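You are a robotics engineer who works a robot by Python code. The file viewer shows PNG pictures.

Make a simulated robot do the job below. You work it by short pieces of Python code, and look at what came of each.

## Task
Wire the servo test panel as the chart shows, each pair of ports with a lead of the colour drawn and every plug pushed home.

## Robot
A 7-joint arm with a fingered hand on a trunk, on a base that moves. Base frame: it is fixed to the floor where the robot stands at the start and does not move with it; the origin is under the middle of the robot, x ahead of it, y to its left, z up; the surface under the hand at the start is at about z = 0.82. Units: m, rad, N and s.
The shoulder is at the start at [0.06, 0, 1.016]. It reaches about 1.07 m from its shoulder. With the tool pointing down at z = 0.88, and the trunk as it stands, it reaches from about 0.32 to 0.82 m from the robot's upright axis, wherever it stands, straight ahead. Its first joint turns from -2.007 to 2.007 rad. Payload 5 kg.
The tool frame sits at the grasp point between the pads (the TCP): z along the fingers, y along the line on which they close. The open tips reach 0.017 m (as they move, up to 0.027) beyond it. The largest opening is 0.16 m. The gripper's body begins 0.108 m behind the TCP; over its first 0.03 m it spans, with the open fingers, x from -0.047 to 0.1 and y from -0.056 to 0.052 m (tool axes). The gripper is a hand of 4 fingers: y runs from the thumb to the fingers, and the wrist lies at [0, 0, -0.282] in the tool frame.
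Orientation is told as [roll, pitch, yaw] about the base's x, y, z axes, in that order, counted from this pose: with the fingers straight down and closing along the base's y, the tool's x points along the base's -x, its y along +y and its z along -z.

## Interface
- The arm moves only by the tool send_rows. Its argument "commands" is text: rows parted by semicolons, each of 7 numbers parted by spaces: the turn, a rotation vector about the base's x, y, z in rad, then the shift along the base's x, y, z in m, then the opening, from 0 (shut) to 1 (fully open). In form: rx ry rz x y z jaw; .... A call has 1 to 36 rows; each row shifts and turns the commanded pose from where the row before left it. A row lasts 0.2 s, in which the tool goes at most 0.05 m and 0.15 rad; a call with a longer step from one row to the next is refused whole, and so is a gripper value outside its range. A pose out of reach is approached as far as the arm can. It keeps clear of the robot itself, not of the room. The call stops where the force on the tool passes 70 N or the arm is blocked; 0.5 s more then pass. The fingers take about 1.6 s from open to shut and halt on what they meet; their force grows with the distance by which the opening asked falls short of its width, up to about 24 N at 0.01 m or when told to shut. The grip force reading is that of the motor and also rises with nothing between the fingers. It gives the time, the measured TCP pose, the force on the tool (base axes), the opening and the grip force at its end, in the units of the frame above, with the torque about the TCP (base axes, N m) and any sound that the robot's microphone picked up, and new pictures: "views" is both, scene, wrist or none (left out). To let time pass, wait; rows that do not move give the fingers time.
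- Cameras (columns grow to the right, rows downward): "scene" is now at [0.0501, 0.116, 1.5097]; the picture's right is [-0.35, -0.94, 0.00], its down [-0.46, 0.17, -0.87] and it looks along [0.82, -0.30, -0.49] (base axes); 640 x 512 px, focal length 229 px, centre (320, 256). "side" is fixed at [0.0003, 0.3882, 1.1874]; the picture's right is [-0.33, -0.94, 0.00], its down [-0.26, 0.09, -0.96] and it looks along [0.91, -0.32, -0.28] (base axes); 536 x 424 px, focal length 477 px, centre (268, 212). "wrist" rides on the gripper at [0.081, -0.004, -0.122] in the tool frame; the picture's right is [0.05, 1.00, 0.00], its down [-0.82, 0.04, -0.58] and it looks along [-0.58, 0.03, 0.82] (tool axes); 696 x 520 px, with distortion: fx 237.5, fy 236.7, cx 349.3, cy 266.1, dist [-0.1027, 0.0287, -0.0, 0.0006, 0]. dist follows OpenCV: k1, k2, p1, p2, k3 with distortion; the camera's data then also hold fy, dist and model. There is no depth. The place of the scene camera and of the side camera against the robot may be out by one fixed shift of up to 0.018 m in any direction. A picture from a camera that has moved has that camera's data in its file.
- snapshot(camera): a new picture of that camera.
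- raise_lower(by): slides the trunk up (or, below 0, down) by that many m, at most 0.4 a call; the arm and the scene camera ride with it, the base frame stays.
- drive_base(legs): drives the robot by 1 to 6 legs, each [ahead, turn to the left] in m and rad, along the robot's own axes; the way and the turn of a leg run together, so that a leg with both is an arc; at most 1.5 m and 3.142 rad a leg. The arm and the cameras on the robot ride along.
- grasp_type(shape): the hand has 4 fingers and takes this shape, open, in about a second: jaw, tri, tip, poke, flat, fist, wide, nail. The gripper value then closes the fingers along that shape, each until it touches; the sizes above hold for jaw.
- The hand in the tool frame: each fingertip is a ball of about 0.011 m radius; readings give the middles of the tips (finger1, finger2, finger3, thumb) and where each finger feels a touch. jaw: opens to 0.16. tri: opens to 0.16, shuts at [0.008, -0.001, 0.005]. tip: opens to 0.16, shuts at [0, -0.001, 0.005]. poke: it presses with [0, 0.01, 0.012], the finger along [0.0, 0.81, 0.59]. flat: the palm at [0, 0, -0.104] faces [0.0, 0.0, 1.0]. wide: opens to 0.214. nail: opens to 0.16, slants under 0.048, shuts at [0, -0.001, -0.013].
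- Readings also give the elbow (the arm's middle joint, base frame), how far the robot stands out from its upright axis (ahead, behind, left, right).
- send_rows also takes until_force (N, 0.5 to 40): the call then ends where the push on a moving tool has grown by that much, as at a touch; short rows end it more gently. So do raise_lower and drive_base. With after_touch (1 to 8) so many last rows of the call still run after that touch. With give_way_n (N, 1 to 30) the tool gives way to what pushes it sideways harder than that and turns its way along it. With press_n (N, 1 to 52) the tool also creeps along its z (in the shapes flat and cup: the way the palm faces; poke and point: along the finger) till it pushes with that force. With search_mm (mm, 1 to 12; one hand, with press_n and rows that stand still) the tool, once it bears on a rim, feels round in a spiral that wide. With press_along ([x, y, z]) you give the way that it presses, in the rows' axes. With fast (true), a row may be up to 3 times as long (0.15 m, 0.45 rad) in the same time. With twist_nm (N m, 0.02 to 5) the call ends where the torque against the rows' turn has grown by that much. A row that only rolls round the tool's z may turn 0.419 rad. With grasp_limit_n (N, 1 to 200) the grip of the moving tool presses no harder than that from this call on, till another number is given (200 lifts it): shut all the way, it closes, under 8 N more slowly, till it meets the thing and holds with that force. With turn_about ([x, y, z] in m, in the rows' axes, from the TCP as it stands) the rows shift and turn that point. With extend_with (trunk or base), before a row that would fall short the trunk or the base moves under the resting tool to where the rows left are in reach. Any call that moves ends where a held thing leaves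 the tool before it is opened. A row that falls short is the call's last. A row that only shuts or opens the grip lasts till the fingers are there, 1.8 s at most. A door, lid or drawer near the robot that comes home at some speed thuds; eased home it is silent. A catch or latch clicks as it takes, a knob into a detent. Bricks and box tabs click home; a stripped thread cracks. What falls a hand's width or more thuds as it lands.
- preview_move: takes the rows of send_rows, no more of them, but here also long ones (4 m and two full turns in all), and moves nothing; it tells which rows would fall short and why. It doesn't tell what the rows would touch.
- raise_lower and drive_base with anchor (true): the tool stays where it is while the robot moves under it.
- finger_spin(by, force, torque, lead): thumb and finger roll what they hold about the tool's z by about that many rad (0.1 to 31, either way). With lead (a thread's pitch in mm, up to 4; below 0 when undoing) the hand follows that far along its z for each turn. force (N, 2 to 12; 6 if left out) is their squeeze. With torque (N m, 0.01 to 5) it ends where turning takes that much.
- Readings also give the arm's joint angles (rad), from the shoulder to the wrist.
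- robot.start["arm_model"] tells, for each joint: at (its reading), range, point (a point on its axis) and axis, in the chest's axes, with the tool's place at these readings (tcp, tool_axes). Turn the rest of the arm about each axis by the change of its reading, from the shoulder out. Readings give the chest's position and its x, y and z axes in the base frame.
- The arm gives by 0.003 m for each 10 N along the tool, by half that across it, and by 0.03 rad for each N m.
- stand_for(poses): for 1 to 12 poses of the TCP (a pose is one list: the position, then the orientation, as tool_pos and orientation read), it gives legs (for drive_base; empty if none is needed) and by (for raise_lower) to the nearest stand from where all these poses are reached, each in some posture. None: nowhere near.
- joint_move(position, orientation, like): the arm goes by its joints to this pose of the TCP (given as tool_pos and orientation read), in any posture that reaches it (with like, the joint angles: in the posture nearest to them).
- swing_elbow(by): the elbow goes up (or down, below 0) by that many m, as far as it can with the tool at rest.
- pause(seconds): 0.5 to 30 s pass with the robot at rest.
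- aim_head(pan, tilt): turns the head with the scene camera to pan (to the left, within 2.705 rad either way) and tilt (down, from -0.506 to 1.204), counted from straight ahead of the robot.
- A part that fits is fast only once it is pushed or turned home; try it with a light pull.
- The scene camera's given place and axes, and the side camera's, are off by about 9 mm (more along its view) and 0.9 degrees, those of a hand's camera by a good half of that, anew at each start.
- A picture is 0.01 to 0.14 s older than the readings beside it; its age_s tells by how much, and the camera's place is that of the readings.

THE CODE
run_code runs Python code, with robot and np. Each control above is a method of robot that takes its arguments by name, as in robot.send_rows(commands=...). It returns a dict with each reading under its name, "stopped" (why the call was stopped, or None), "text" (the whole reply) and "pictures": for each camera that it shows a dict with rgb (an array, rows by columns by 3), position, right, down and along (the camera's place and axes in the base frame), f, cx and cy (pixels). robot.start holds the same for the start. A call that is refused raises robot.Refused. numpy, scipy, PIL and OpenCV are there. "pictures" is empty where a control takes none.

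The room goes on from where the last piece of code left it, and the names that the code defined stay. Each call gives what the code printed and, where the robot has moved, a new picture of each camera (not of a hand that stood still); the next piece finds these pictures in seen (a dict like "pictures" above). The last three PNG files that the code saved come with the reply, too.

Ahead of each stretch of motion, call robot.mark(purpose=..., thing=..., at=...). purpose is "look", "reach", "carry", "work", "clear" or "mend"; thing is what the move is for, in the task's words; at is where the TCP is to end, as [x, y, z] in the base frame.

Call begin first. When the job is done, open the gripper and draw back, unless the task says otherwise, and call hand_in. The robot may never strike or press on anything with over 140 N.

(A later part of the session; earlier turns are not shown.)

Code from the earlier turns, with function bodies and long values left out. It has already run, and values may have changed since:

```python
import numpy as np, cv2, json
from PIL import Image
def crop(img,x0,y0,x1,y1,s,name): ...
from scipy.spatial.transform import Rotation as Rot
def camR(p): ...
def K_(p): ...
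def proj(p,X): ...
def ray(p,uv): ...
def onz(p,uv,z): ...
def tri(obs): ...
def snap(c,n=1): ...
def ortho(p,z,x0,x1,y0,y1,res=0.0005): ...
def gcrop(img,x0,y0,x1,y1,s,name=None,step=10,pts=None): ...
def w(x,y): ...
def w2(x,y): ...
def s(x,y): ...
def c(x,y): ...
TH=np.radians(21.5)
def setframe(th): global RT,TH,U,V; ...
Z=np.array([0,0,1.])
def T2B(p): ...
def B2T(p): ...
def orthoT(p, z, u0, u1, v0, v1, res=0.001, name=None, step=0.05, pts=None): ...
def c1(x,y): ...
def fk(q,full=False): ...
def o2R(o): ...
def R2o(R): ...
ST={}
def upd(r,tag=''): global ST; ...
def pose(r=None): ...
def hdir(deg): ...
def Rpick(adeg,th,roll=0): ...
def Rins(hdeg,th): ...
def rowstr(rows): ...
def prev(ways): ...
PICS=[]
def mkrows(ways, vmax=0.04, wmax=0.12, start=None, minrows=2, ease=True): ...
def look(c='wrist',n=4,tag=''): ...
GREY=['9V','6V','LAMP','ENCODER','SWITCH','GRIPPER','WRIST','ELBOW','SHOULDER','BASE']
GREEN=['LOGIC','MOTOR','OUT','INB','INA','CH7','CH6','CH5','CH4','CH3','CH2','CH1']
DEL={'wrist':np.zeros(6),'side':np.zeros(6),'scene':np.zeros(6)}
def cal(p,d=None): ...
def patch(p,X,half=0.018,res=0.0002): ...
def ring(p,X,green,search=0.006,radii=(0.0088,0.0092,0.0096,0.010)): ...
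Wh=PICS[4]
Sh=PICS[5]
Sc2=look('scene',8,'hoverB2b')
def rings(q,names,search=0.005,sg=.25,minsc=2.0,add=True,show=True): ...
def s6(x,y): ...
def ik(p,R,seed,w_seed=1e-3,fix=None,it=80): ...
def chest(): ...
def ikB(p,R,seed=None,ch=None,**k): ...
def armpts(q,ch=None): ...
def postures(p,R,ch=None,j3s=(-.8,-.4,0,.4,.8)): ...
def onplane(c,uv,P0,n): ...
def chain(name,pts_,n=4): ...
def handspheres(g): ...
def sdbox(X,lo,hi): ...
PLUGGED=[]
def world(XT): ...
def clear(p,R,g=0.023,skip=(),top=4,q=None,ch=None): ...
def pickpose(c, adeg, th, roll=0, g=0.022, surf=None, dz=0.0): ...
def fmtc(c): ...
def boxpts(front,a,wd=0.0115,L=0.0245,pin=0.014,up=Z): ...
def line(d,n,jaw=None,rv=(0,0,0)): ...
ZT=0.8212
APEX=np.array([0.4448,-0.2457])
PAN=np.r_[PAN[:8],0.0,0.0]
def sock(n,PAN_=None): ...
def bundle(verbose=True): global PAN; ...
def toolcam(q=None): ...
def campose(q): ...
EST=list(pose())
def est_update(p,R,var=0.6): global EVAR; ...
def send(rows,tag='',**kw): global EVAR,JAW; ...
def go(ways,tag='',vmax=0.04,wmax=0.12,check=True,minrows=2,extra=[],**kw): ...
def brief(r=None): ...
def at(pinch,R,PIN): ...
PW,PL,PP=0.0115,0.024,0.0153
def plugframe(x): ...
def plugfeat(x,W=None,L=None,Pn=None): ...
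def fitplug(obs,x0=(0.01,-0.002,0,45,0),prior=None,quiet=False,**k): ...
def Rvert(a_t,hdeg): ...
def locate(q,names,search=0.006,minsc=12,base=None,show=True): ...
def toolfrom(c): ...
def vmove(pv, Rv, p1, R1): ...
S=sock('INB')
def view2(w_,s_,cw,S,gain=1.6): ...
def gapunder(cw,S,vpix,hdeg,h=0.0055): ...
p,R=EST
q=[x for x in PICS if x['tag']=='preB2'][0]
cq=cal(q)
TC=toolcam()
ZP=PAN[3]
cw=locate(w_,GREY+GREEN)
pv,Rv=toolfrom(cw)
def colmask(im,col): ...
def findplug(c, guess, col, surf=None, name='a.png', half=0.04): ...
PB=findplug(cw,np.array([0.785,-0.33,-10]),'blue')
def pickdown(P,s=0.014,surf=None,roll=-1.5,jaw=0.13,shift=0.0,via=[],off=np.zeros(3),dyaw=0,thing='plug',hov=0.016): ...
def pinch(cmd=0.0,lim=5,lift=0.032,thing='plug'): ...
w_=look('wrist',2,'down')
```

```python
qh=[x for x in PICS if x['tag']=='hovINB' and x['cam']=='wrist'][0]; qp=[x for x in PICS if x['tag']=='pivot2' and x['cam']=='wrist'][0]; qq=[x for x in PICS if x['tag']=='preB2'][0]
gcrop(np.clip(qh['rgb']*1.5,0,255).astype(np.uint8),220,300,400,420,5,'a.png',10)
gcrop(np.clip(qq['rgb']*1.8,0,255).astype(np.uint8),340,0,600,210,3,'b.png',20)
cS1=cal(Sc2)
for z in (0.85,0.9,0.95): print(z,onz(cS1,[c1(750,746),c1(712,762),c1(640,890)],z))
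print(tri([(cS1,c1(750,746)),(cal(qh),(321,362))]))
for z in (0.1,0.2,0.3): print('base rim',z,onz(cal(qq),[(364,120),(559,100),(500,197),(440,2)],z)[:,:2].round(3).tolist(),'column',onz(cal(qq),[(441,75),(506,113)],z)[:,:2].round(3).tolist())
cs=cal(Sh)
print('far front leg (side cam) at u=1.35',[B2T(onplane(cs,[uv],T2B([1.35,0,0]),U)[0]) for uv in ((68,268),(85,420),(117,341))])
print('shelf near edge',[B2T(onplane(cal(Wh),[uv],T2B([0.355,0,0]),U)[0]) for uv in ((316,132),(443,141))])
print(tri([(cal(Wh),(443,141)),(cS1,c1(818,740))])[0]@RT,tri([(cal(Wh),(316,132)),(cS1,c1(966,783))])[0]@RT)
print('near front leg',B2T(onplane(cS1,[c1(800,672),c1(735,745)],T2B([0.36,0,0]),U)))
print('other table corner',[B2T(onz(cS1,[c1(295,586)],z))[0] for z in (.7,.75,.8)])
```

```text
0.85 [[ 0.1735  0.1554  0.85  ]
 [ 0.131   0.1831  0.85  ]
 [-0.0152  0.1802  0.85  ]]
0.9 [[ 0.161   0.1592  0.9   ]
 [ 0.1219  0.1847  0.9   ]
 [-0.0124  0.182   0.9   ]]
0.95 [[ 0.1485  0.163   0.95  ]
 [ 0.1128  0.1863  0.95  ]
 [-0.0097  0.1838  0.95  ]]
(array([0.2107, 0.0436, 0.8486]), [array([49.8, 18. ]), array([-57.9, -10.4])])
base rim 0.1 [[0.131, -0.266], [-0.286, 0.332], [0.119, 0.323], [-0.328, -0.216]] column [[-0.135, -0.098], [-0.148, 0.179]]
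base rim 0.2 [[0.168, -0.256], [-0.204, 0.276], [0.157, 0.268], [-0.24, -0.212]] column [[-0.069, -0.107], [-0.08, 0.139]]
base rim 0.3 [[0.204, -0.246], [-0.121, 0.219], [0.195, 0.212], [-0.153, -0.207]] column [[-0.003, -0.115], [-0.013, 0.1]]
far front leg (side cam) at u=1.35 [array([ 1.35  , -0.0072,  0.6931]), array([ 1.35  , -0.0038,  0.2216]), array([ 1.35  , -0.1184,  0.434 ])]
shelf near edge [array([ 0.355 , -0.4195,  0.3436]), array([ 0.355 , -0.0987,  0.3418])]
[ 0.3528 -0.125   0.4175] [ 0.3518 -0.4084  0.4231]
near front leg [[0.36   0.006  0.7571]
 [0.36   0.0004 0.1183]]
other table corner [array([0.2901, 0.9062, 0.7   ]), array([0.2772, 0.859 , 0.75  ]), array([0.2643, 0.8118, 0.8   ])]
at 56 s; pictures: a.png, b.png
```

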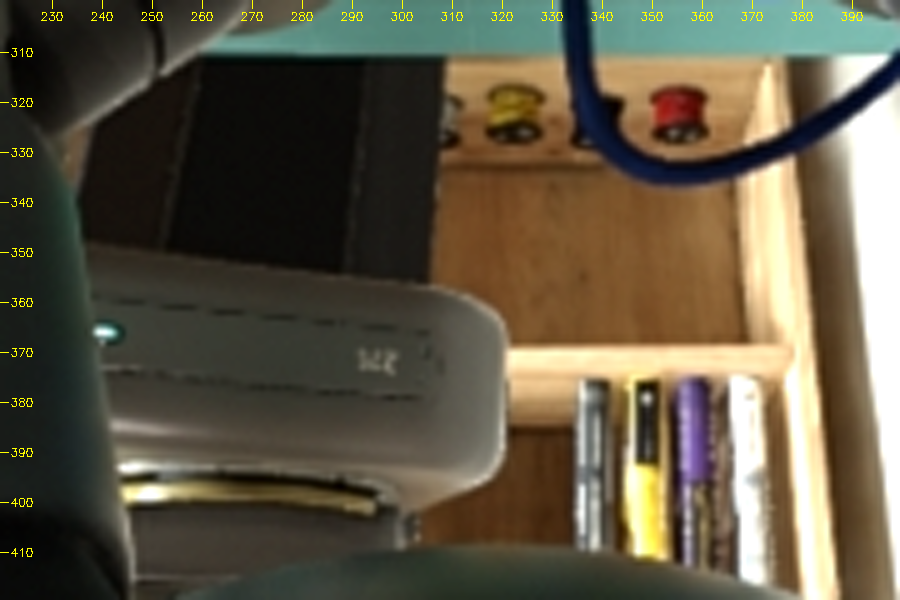

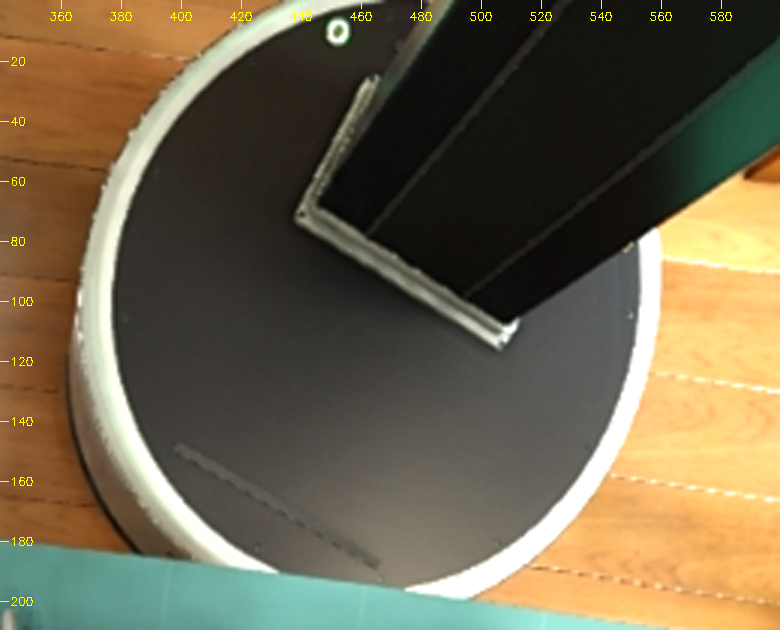

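```python
robot.mark(purpose='reach',thing='other plug of the blue lead, from the bench front',at=list(T2B([0.69,-0.13,1.0])))
go([(np.array([0.46,0.0,1.0]),Rpick(76-21.5,0),0.13)],vmax=0.045)
x,y,hd=ST['robot x, y, heading']
legs=[[0,float(np.radians(121.5)-hd)],[0.40*np.radians(146),-np.radians(146)],[0.02,-np.radians(44)]]
r=upd(robot.drive_base(legs=[[float(a),float(b)] for a,b in legs])); brief(); EST[:]=pose(); EVAR=0.6
x,y,hd=ST['robot x, y, heading']; print('base in bench frame',B2T([x,y,0]),np.degrees(hd-TH),ST['stands out'])
s_=look('side',4,'F'); print(B2T(s_['position']),B2T(s_['along']))
```

```text
t 58.2 T [ 0.4316 -0.1671  0.9979] F [-0.8  0.4 -0.3] M [-0.04, -0.01, 0.0] gap 0.0223 grip 0.1 | stop: 
t 78.7 T [ 0.6736 -0.159   0.9978] F [0.3 0.1 0.1] M [0.02, -0.01, 0.0] gap 0.0223 grip 0.1 | stop: 
   cut short leg 2
base in bench frame [0.6944 0.3008 0.    ] -92.71865393476133 [0.606, 0.302, 0.345, 0.345]
[0.1426 0.3611 1.1874] [ 0.728  -0.6268 -0.2775]
at 79 s; pictures: scene, wrist, side
```

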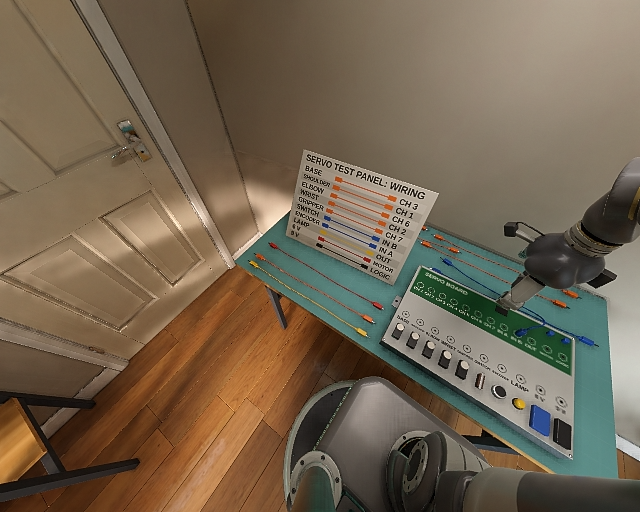

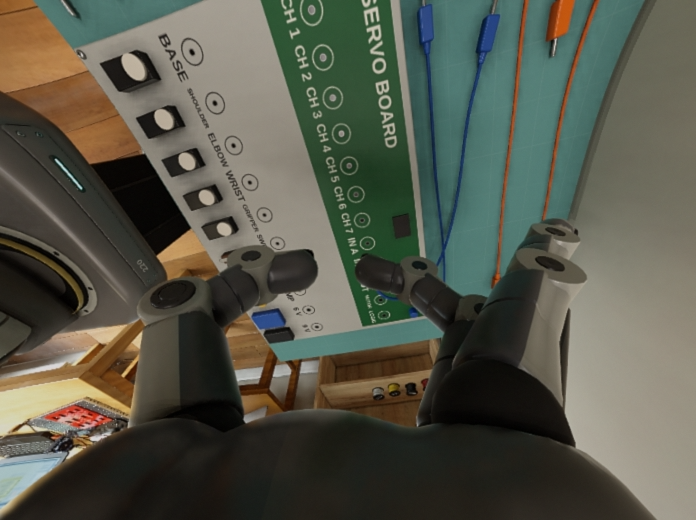

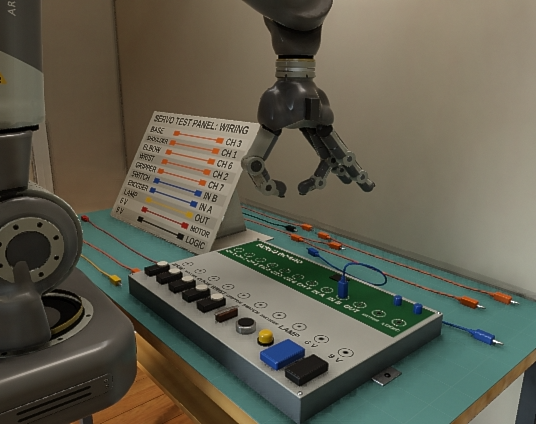

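```python
print([l for l in ST['text'].split('\n') if 'cut' in l or 'leg' in l or 'bump' in l])
w_=look('wrist',4,'F'); est_update(*campose(w_))
rings(w_,GREY[3:]+GREEN[4:],search=0.014,add=False,minsc=12)
sc_=look('scene',8,'F'); gcrop(sc_['rgb'],280,140,450,300,6,'a.png',20)
```

```text
['cut short: leg 2']
wrist F SWITCH 0.7 1.1 (18,9.2); GRIPPER 0.4 1.0 (18,9.2); WRIST 0.4 1.0 (21,9.2); ELBOW 0.3 0.9 (22,9.2); SHOULDER 0.2 0.8 (26,9.2); BASE 0.2 0.8 (29,9.2); INA 0.2 1.1 (26,9.2); CH7 0.3 1.1 (21,9.2); CH6 0.3 1.1 (23,9.2); CH5 0.2 1.1 (22,9.2); CH4 0.2 1.0 (24,9.2); CH3 0.2 1.0 (28,9.2); CH2 0.1 1.0 (33,9.2)
at 79 s; pictures: a.png
```

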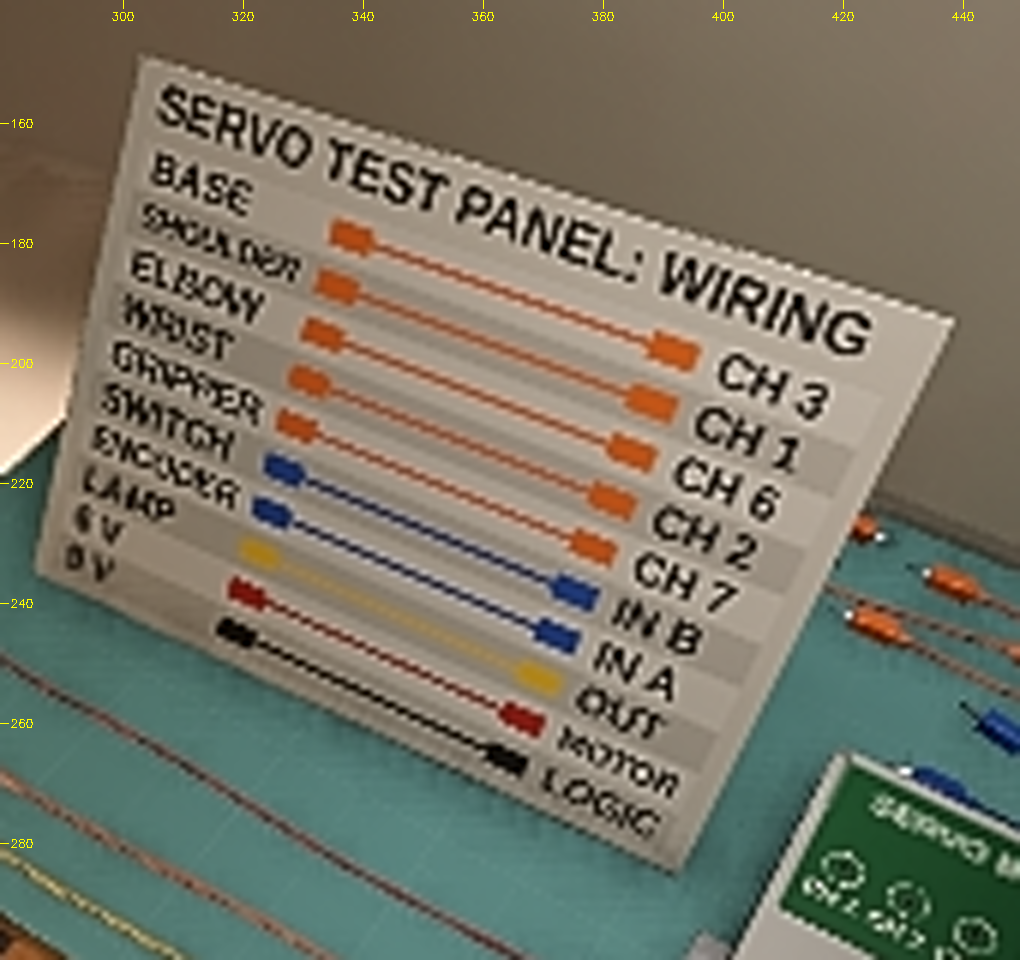

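```python
cw=locate(w_,GREY+GREEN); pv,Rv=toolfrom(cw); OFF=EST[0]-pv; print(B2T(OFF)*1e3)
r=pickdown(PB,shift=-0.002,thing='other plug of the blue lead',off=OFF*[1,1,0])
w_=look('wrist',2,'down'); a=gcrop(w_['rgb'],290,190,390,300,5,'a.png',10)
```

```text
located wrist ['6V', 'SWITCH', 'GRIPPER', 'WRIST', 'ELBOW', 'SHOULDER', 'BASE', 'LOGIC', 'MOTOR', 'INA', 'CH7', 'CH6', 'CH5', 'CH4', 'CH3', 'CH2'] shift [-0.4 -1.1  0.2] rot [ 0.7  0.3 -1.1] rms 0.05
[ 0.1456  0.1147 -0.9686]
t 81.1 T [ 0.7834 -0.3276  0.8285] F [ 0.1  2.  -0.7] M [0.09, 0.05, 0.01] gap 0.0224 grip 0.0 | stop: 
   touch [[0.0372, 0.1345, -0.0102], None, None, None]
t 81.8 T [ 0.7835 -0.3275  0.8282] F [0.5 2.  0.5] M [-0.08, -0.05, 0.0] gap 0.0224 grip 0.1 | stop: stopped in row 1: the force on the tool changed by as much as was aske
   touch [[0.0371, 0.1344, -0.0099], None, None, None]
over surface 7.0
at 82 s; pictures: scene, wrist, side, a.png
```

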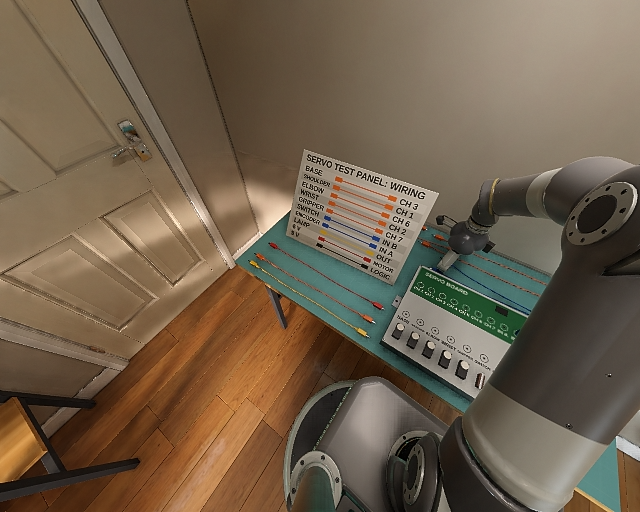

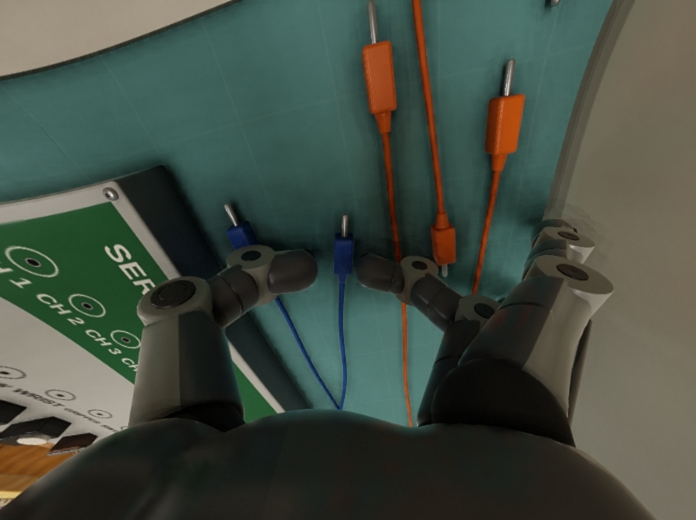

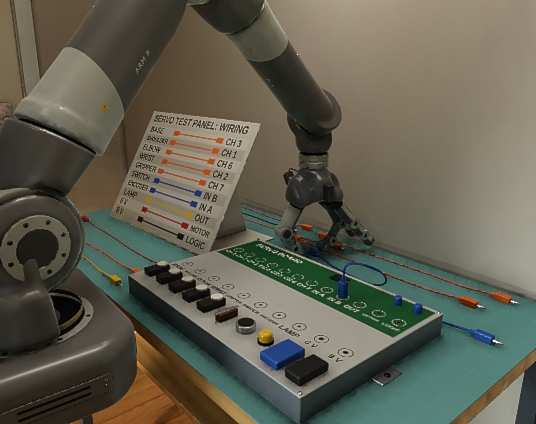

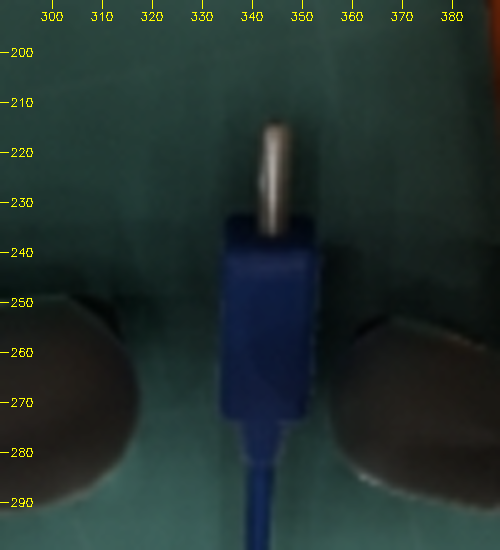

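```python
WALL=-0.467
r=send(line(V*0.003,2)); brief()
r=send(line(-Z*0.011,5),until_force=2.5); brief(); print('over surface %.1f'%((pose()[0][2]-ZT)*1e3))
if pose()[0][2]-ZT<0.0025: pinch(cmd=0.02,lim=6,thing='other plug of the blue lead')
w_=look('wrist',3,'held'); a=gcrop(np.clip(w_['rgb']*1.5,0,255).astype(np.uint8),300,200,370,295,7,'a.png',10)
```

```text
t 82.6 T [ 0.7842 -0.3268  0.8279] F [ 0.1  2.4 -1.1] M [0.02, 0.02, 0.01] gap 0.0224 grip 0.0 | stop: 
   touch [[0.0361, 0.135, -0.0099], None, None, None]
t 83.7 T [ 0.7823 -0.3246  0.8267] F [1.2 5.  1. ] M [0.13, 0.02, 0.03] gap 0.0215 grip 0.1 | stop: stopped in row 3: the force on the tool changed by as much as was aske
   touch [[0.0366, 0.1345, -0.0127], None, None, [0.0002, -0.0471, -0.0062]]
over surface 5.5
at 84 s; pictures: scene, wrist, side, a.png
```

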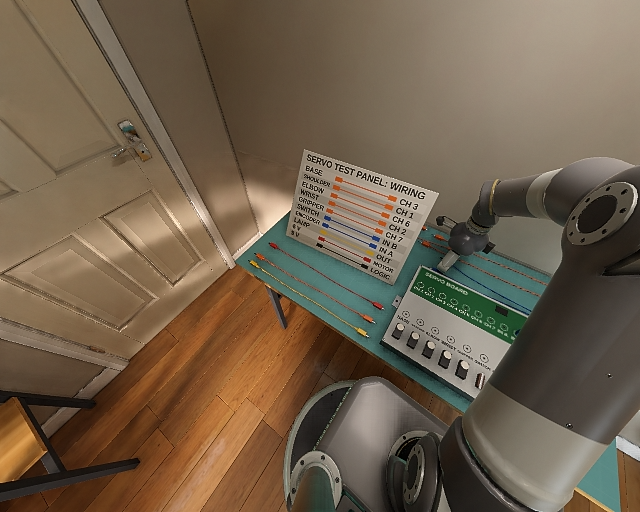

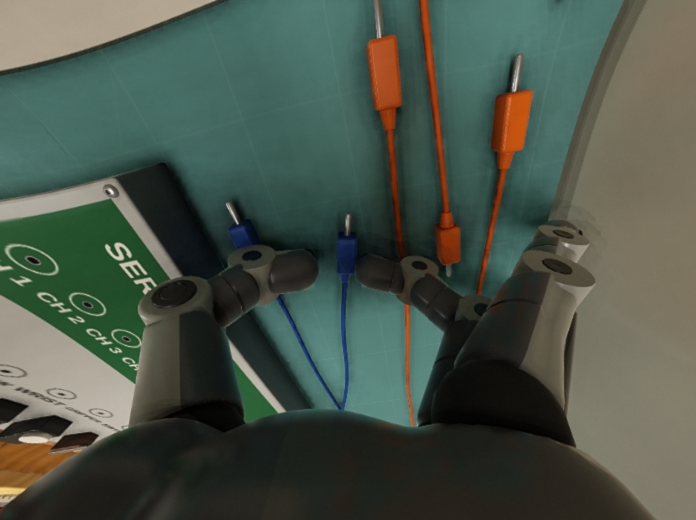

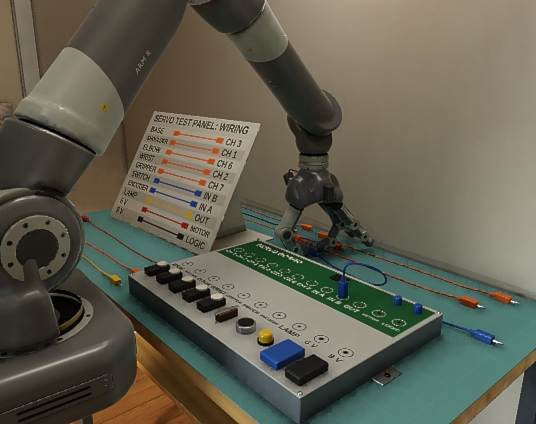

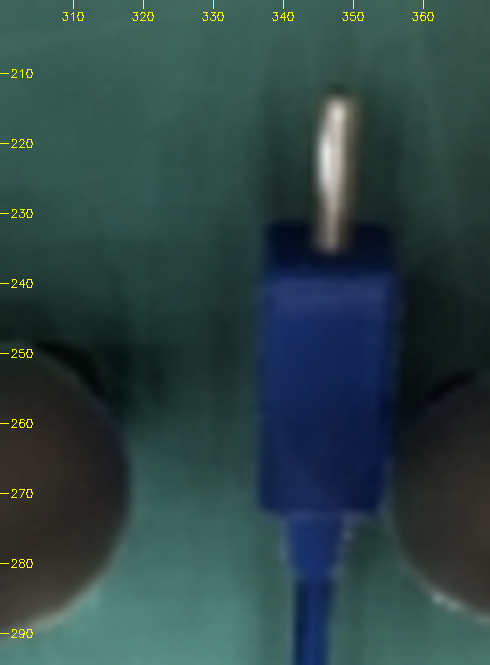

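```python
robot.mark(purpose='mend',thing='other plug of the blue lead',at=list(EST[0]-U*0.03+V*0.007))
r=send(line(V*0.004+Z*0.0005,2,0.02)+[[0,0,0,0,0,0,0.02]],grasp_limit_n=3); brief(); print(ST['fingertips'])
r=send(line(-U*0.03+V*0.003,5)); brief(); print(ST['fingertips'])
w_=look('wrist',3,'held'); a=gcrop(np.clip(w_['rgb']*1.5,0,255).astype(np.uint8),300,200,370,295,7,'a.png',10)
```

```text
t 84.8 T [ 0.7832 -0.3229  0.8273] F [ 0.1 -0.2  0.3] M [0.02, -0.03, 0.0] gap 0.0061 grip 2.6 | stop: 
   touch [None, [-0.0014, 0.0054, -0.004], None, [0.0016, -0.0072, -0.0021]]
[[0.0307, 0.1227, -0.0138], [0.0002, 0.0123, -0.0128], [-0.0298, 0.1196, -0.0114], [0.0, -0.0155, -0.0135]]
t 86.1 T [ 0.7533 -0.3208  0.8275] F [1.1 0.  0. ] M [0.0, 0.0, 0.02] gap 0.0061 grip 2.5 | stop: 
   touch [None, [-0.0004, 0.0042, -0.0031], None, [-0.0004, -0.0087, -0.0029]]
[[0.0293, 0.1106, -0.0041], [0.0002, 0.0123, -0.0128], [-0.0303, 0.1151, -0.0062], [0.0004, -0.0175, -0.0135]]
at 86 s; pictures: scene, wrist, side, a.png
```

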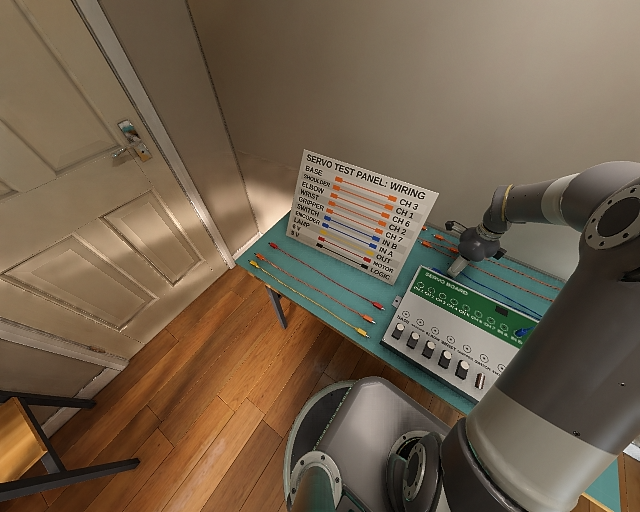

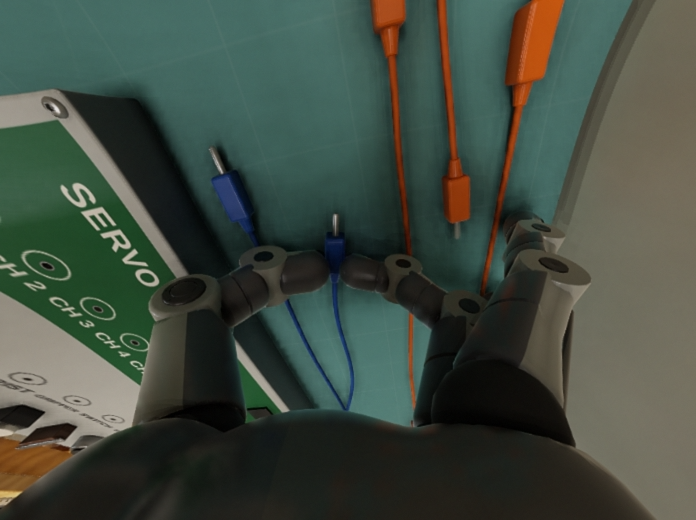

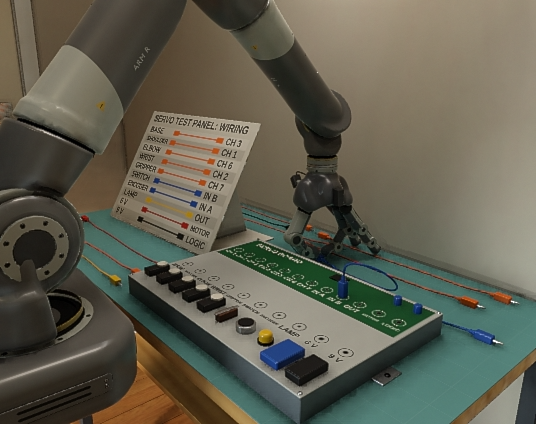

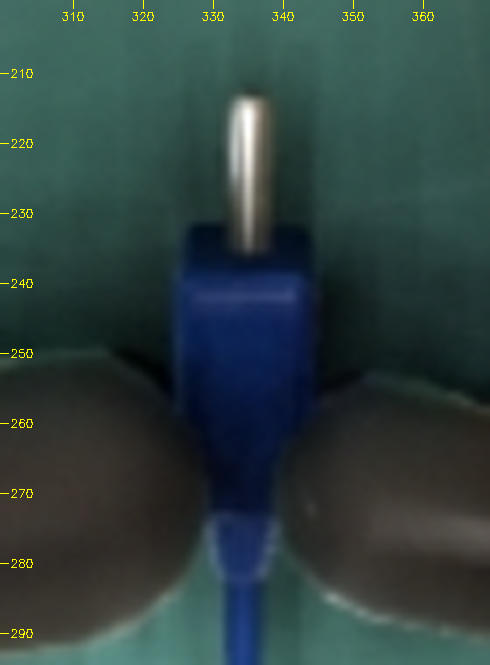

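```python
robot.mark(purpose='mend',thing='other plug of the blue lead',at=list(EST[0]-Z*0.007))
rv=hdir(PB[2])*np.radians(-2.5)
r=send(line(-Z*0.003,2,None,rv)+line(-Z*0.006,3),until_force=4); brief(); print('over surface %.1f'%((pose()[0][2]-ZT)*1e3))
r=send([[0,0,0,0,0,0,0.0]],grasp_limit_n=5); brief()
robot.mark(purpose='carry',thing='other plug of the blue lead',at=list(EST[0]+Z*0.04))
r=send(line(Z*0.04,5)); brief(); print(ST['fingertips'])
w_=look('wrist',3,'held'); a=gcrop(np.clip(w_['rgb']*1.5,0,255).astype(np.uint8),300,200,370,295,7,'a.png',10)
```

```text
t 87.4 T [ 0.7531 -0.3209  0.827 ] F [ 0.2 -0.6  0.8] M [-0.02, 0.01, -0.02] gap 0.0068 grip 2.8 | stop: stopped in row 4: the force on the tool changed by as much as was aske
   touch [None, [-0.0008, 0.005, -0.0034], None, [-0.0003, -0.0073, -0.0038]]
over surface 5.8
t 88.1 T [ 0.7526 -0.3207  0.8271] F [ 0.7 -0.8  1.2] M [0.01, 0.02, -0.03] gap 0.0056 grip 5.2 | stop: 
   mean force [0.91, -0.06, 1.46]
   touch [None, [0.0005, 0.0056, -0.004], None, [0.0001, -0.0071, -0.0023]]
t 89.6 T [ 0.7506 -0.3209  0.864 ] F [-0.5  0.2  0. ] M [0.05, -0.03, -0.02] gap 0.0055 grip 5.1 | stop: 
   touch [None, [-0.0004, 0.0032, -0.0031], None, [-0.0003, -0.008, -0.0033]]
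[[0.0299, 0.1011, 0.0018], [-0.0004, 0.0123, -0.0119], [-0.0298, 0.1092, -0.0031], [-0.0002, -0.0174, -0.0144]]
at 90 s; pictures: scene, wrist, side, a.png
```

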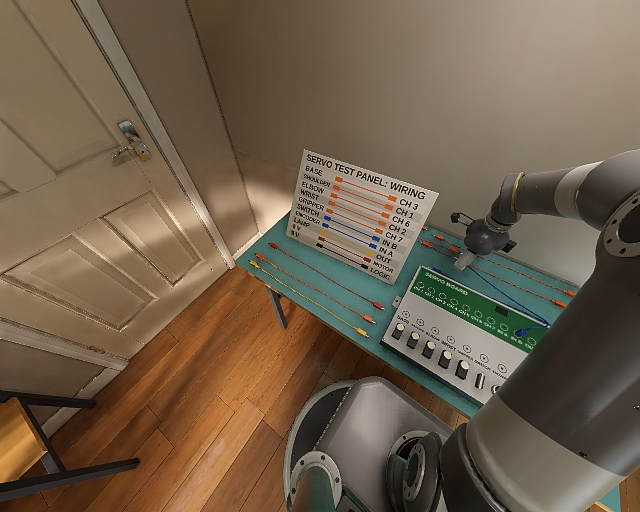

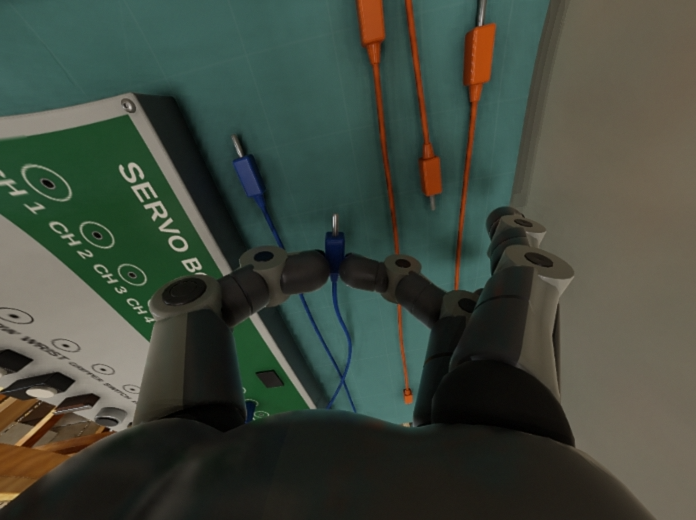

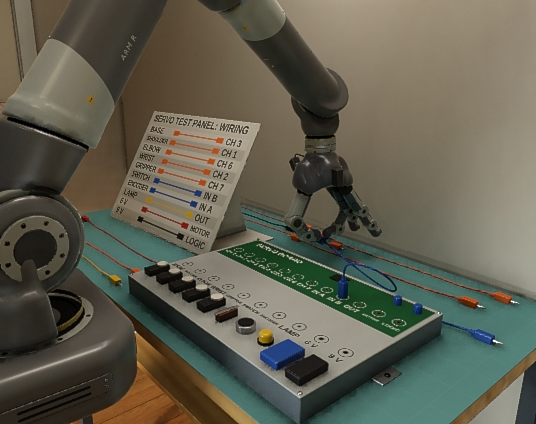

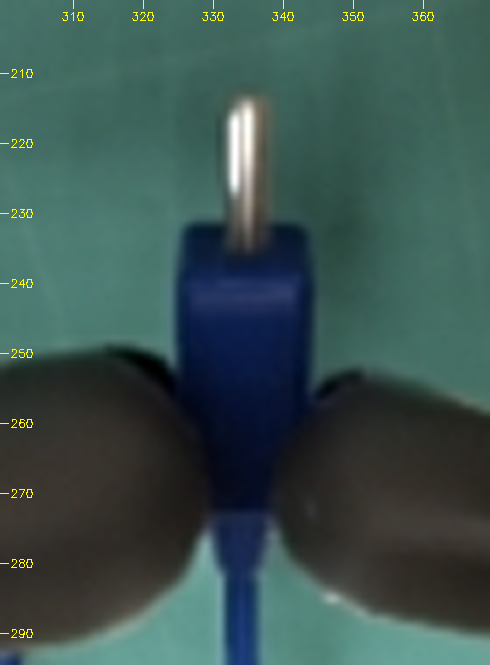

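```python
def tl(uv,x): return onplane(TC,[uv],np.array([x,0,0]),np.array([1.,0,0]))[0].round(4)
print([tl(*a) for a in (((261.5,257),.013),((180,291),.015),((403,263.5),.0125),((465,304),.014),((520,222),.0425),((537,259),.044),((246,255),.013),((163,297),.015),((415.5,264.7),.0125))])
def handspheres(g,hold=None):
    hold=(g<0.012) if hold is None else hold
    d=(g-0.006)/2; S=[]
    S+=chain('thumb',[((0,-.0168-d,-.0139),.0117),((0,-.042-d,-.0205),.0145),((0,-.068-d*.8,-.05),.017),((0,-.04,-.108),.016)])
    S+=chain('finger',[((0,.012+d,-.0125),.0105),((0,.037+d*.9,-.022),.013),((0,.056+d*.6,-.056),.016),((0,.03,-.108),.015)])
    S[0]=('thumbtip',)+S[0][1:]; S[13]=('fingertip',)+S[13][1:]
    for sx in (1,-1):
        S+=[('nail',np.array([sx*.007,-.009-d,-.0015]),.001),('nail',np.array([sx*.006,.005+d,-.0015]),.001)]
        S+=chain('spare',[((sx*.0305,.097,.003),.0105),((sx*.03,.083,-.026),.0135),((sx*.03,.064,-.062),.016),((sx*.03,.03,-.108),.016)] if hold else [((sx*.0305,.1245,-.014),.012),((sx*.03,.10,-.038),.0135),((sx*.03,.073,-.069),.016),((sx*.03,.03,-.108),.016)])
    for x in (-.022,0,.022):
        for y in (-.031,0,.027):
            for z in (-.13,-.148): S.append(('palm',np.array([x,y,z]),.026))
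    S+=chain('cuff',[((0,0,-.17),.038),((0,0,-.215),.038)],2)+chain('wrist',[((0,0,-.25),.05),((0,0,-.29),.055)],2)
    S+=[('camera',np.array([.086,0,-.133]),.021),('camera',np.array([.06,0,-.135]),.008)]
    return [s_[0] for s_ in S],np.array([s_[1] for s_ in S]),np.array([s_[2] for s_ in S])
_world=world
def world(XT):
    D=_world(XT); D['wall']=XT[:,1]-WALL; D['chest']=sdbox(XT,(0.50,0.135,0.8),(0.89,0.4,0.91)); return D
def pathcheck(rows,g=0.006,skip=(),top=4,hold=None,arm=True):
    p,R=EST[0].copy(),EST[1].copy(); q=np.array(ST['joint angles']); worst={}
    for i,w_ in enumerate(rows):
        R=Rot.from_rotvec(w_[:3]).as_matrix()@R; p=p+w_[3:6]
        if arm: q,_=ikB(p,R,q,it=10)
        gg=g if g is not None else max(0.006,w_[6]*0.16)
        for v,a,b in clear(p,R,gg,skip,top=6,q=q if arm else None):
            if v<worst.get((a,b),(99,))[0]: worst[(a,b)]=(v,i)
    print('clearance:','; '.join('%s/%s %.1f@%d'%(a,b,v,i) for (a,b),(v,i) in sorted(worst.items(),key=lambda t:t[1])[:top]),'| rows',len(rows),'q',q.round(2))
    return min([v[0] for v in worst.values()]+[99])
def plan(ways,g=0.006,skip=(),vmax=0.04,wmax=0.12,top=4,**k):
    rows=mkrows(ways,vmax,wmax,start=tuple(EST),**k); m=pathcheck(rows,g,skip,top)
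    rr=rows if len(rows)<=36 else [list(Rot.from_matrix(Rot.from_rotvec(b[:3]).as_matrix()@Rot.from_rotvec(a[:3]).as_matrix()).as_rotvec())+list(np.add(a[3:6],b[3:6]))+[b[6]] for a,b in zip(rows[0::2],rows[1::2]+[[0]*6+[rows[-1][6]]])]
    t=robot.preview_move(commands=rowstr(rr))['text']
    if not t.startswith('every row'): print('REACH:',t.split('\n')[0]); return None
    return rows
XP=fitplug({'tip':(334.8,212.7),'ft':(None,238.7),'fl':(324.7,None),'fr':(344.3,None),'rt':(334.3,272.5),'fb':(None,231.5)},(0.015,-.002,0,0,0),prior=lambda x:[(x[2]-0.0003)/5e-4])
def station(edge,ad,d,h,lean,roll):
    R=Rpick(ad,lean,roll); return T2B([edge[0],edge[1],ZP+h])+hdir(ad)*d+R[:,1]*0.002+OFF*[1,1,0],R
EDGE_NB=np.array([0.4448,-0.2420])
p0,R0_=station(EDGE_NB,203,0.0155,0.012,0,-10)
p,R=EST
rows=plan([(p+Z*0.035-U*0.04,Rpick(-30,0,-4),0.),(T2B([0.55,-0.31,0.915]),Rpick(-95,0,-6),0.),(p0+Z*0.028,R0_,0.),(p0,R0_,0.)])
p1,R1=station(EDGE_NB,203,0.018,-0.013,37,-10); print(fmtc(clear(p1,R1,.006,top=5)),postures(p1,R1,j3s=(0,)))
```

```text
[array([ 0.013 , -0.0392, -0.0229]), array([ 0.015 , -0.0644, -0.055 ]), array([ 0.0125,  0.0358, -0.0224]), array([ 0.014 ,  0.0568, -0.0544]), array([ 0.0425,  0.0862, -0.0278]), array([ 0.044 ,  0.0683, -0.0642]), array([ 0.013 , -0.048 , -0.0216]), array([ 0.015 , -0.0693, -0.0592]), array([ 0.0125,  0.0425, -0.023 ])]
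front [15.4 -1.8  0.7] theta -1.7 yaw -1.0 tip [30.6 -2.   0.2] pinch s 14.9 up 14.1 sd [0.3 0.1 0.5 1.1 0.4] res [ 0.3 -2.8  3.2  0.1 -0.5  0.2  0.  -0.2  0.8 -0.2]
clearance: nail/panel 13.1@23; thumbtip/panel 17.8@23; thumb/panel 20.7@23; fingertip/panel 22.2@23 | rows 24 q [-0.05  0.62 -0.59  1.59 -0.16  1.34  1.74]
spare/panel -2.2; thumbtip/panel 2.4; fingertip/panel 3.9; finger/panel 4.4; thumb/panel 7.0 [array([ 0.1469,  0.4281,  0.    ,  2.0475,  2.2792, -0.8267,  0.4223])]
at 90 s; pictures: scene, wrist, side
```

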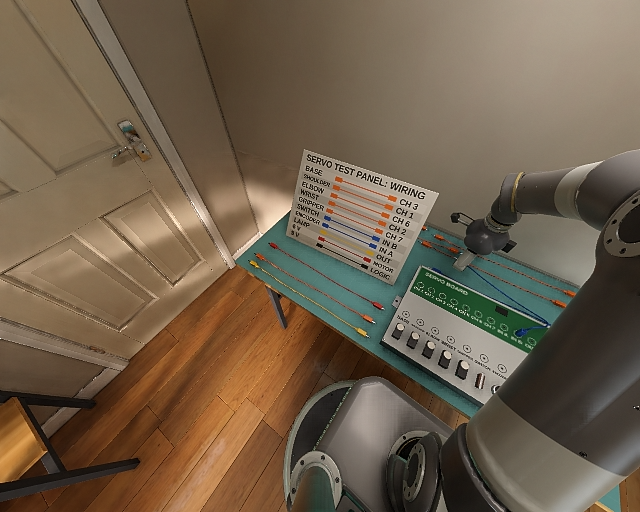

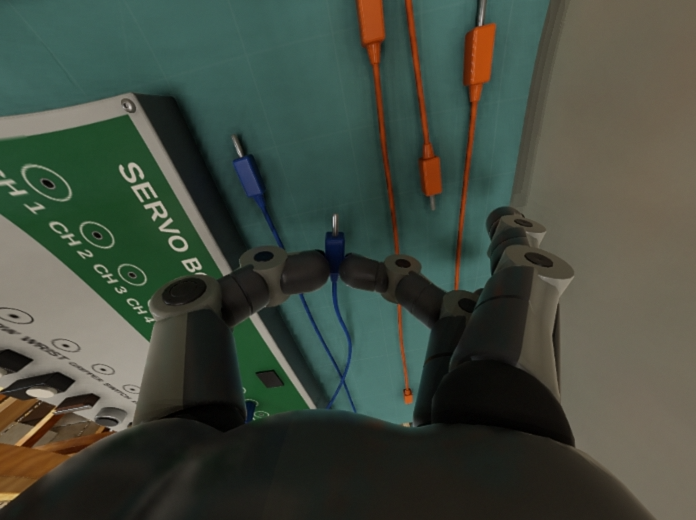

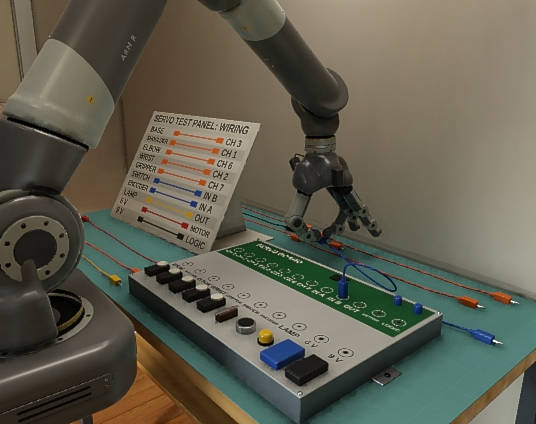

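```python
seed=np.array([-0.05,0.62,-0.59,1.59,-0.16,1.34,1.74])
for ad in (212,218,225):
    p1,R1=station(EDGE_NB,ad,0.018,-0.013,37,-10); q,e=ikB(p1,R1,seed); print(ad,fmtc(clear(p1,R1,.006,top=5)),q.round(2),e.round(4))
ad=216; EDGE_NB=np.array([0.4448,-0.2428])
p0,R0_=station(EDGE_NB,ad,0.0155,0.012,0,-10)
p,R=EST
rows=plan([(p+Z*0.035-U*0.04,Rpick(-30,0,-4),0.),(T2B([0.55,-0.31,0.915]),Rpick(-90,0,-6),0.),(p0+Z*0.028,R0_,0.),(p0,R0_,0.)])
robot.mark(purpose='carry',thing='other plug of the blue lead',at=list(p0))
r=send(rows); brief(); print(ST['joint angles'])
w_=look('wrist',3,'overcorner2'); est_update(*campose(w_)); cw=locate(w_,GREEN[:5]); pv,Rv=toolfrom(cw); print('est-visual',B2T(EST[0]-pv)*1e3,'visual - wanted',B2T(pv-p0+OFF*[1,1,0])*1e3)
a=gcrop(np.clip(w_['rgb']*1.5,0,255).astype(np.uint8),290,200,380,310,6,'a.png',10,proj(cw,T2B([[*APEX,ZP]])))
```

```text
212 thumbtip/panel 2.3; fingertip/panel 4.8; spare/panel 5.1; finger/panel 6.2; thumb/panel 6.5 [-0.65  0.6  -0.97  2.12 -0.35  0.34  2.49] 0.0
218 thumbtip/panel 2.1; fingertip/panel 5.2; thumb/panel 5.9; finger/panel 7.2; nail/panel 7.7 [-0.64  0.57 -0.97  2.16 -0.34  0.25  2.42] 0.0
225 thumbtip/panel 1.7; thumb/panel 4.8; fingertip/panel 5.5; nail/panel 7.4; finger/panel 8.1 [-0.61  0.53 -0.95  2.2  -0.32  0.14  2.32] 0.0
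clearance: nail/panel 13.1@21; thumbtip/panel 18.0@21; thumb/panel 21.1@21; fingertip/panel 22.6@21 | rows 22 q [-0.05  0.6  -0.55  1.61 -0.2   1.28  1.58]
t 94.4 T [ 0.4324 -0.2498  0.8686] F [ 0.4  0.2 -0.8] M [0.06, 0.02, -0.04] gap 0.0054 grip 4.7 | stop: 
   touch [None, [0.0016, 0.0041, -0.0029], None, [0.0022, -0.0082, -0.0032]]
[-0.061, 0.599, -0.567, 1.621, -0.188, 1.271, 1.587]
located wrist ['LOGIC', 'MOTOR', 'OUT', 'INA'] shift [ 0.4 -0.7 -0.3] rot [-0.3 -1.2 -0.5] rms 0.03
est-visual [-0.9461  1.101  -0.3718] visual - wanted [ 1.8747 -0.9037  0.4926]
at 94 s; pictures: scene, wrist, side, a.png
```

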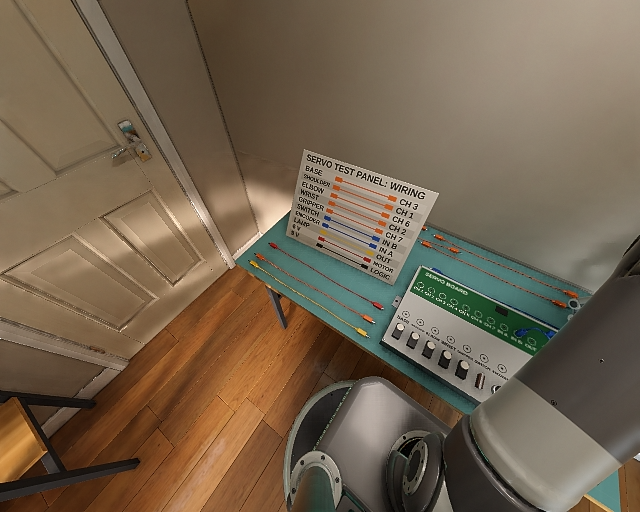

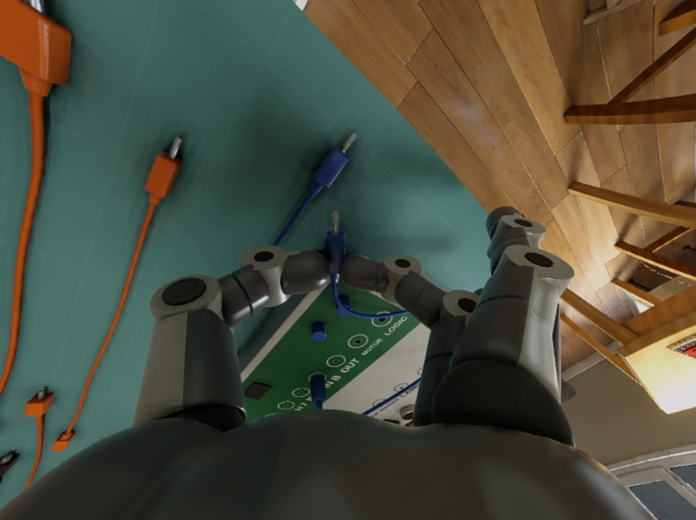

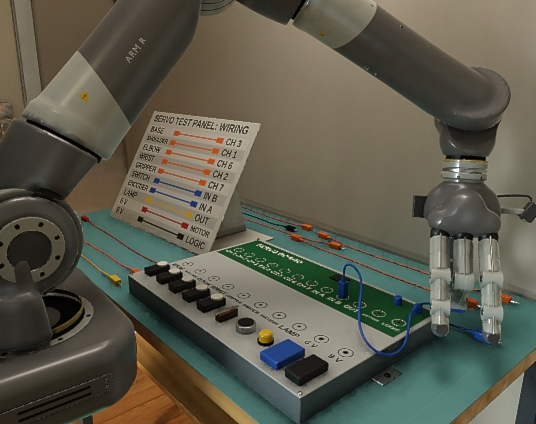

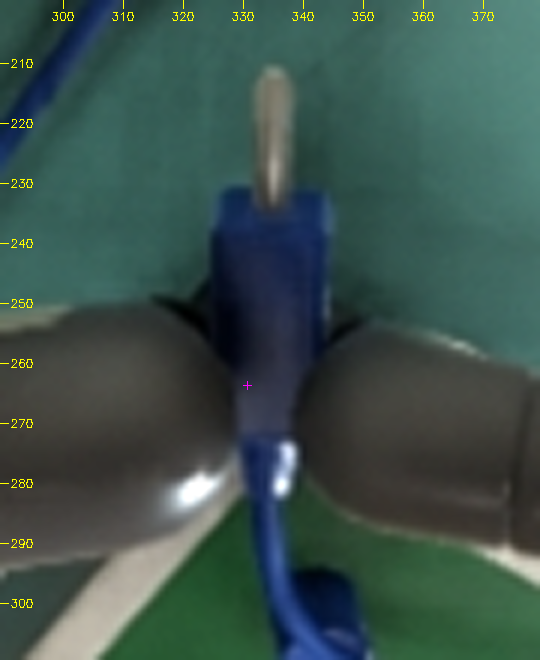

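```python
OFF=EST[0]-pv
pa,Ra=station(EDGE_NB,ad,0.016,0.0,6,-10); p1,R1=station(EDGE_NB,ad,0.018,-0.012,37,-10)
rows=plan([(pa,Ra,0.),(p1,R1,0.)],wmax=0.07,vmax=0.005)
robot.mark(purpose='work',thing='other plug of the blue lead',at=list(p1))
r=send(rows,until_force=6); brief(); print(ST['joint angles'],ST['fingertips'])
w_=look('wrist',3,'pivot3'); est_update(*campose(w_)); cw=locate(w_,GREEN[:5]); pv,Rv=toolfrom(cw); print('visual - wanted',B2T(pv-p1+OFF*[1,1,0])*1e3)
a=gcrop(np.clip(w_['rgb']*2,0,255).astype(np.uint8),300,210,370,310,7,'a.png',10,proj(cw,T2B([[*APEX,ZP]])))
```

```text
clearance: thumbtip/panel 2.0@12; thumb/panel 5.9@12; nail/panel 6.1@2; fingertip/panel 6.2@12 | rows 13 q [-0.66  0.59 -0.99  2.14 -0.28  0.27  2.38]
t 96.4 T [ 0.4264 -0.2501  0.8549] F [-3.8 -0.4  2.2] M [0.01, -0.01, 0.03] gap 0.0055 grip 4.8 | stop: stopped in row 8: the force on the tool changed by as much as was aske
   touch [None, [-0.0039, 0.0046, -0.0059], None, [-0.0037, -0.0074, -0.0041]]
[-0.216, 0.52, -0.649, 1.845, -0.175, 0.857, 1.836] [[0.0299, 0.1002, 0.0024], [-0.0004, 0.0123, -0.0119], [-0.0302, 0.1066, -0.0012], [-0.001, -0.0162, -0.0139]]
located wrist ['LOGIC', 'MOTOR', 'OUT'] shift [ 0.4 -0.5  0.3] rot [-0.3 -0.7  0.7] rms 0.01
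visual - wanted [-1.5031  1.0082  9.9669]
at 96 s; pictures: scene, wrist, side, a.png
```

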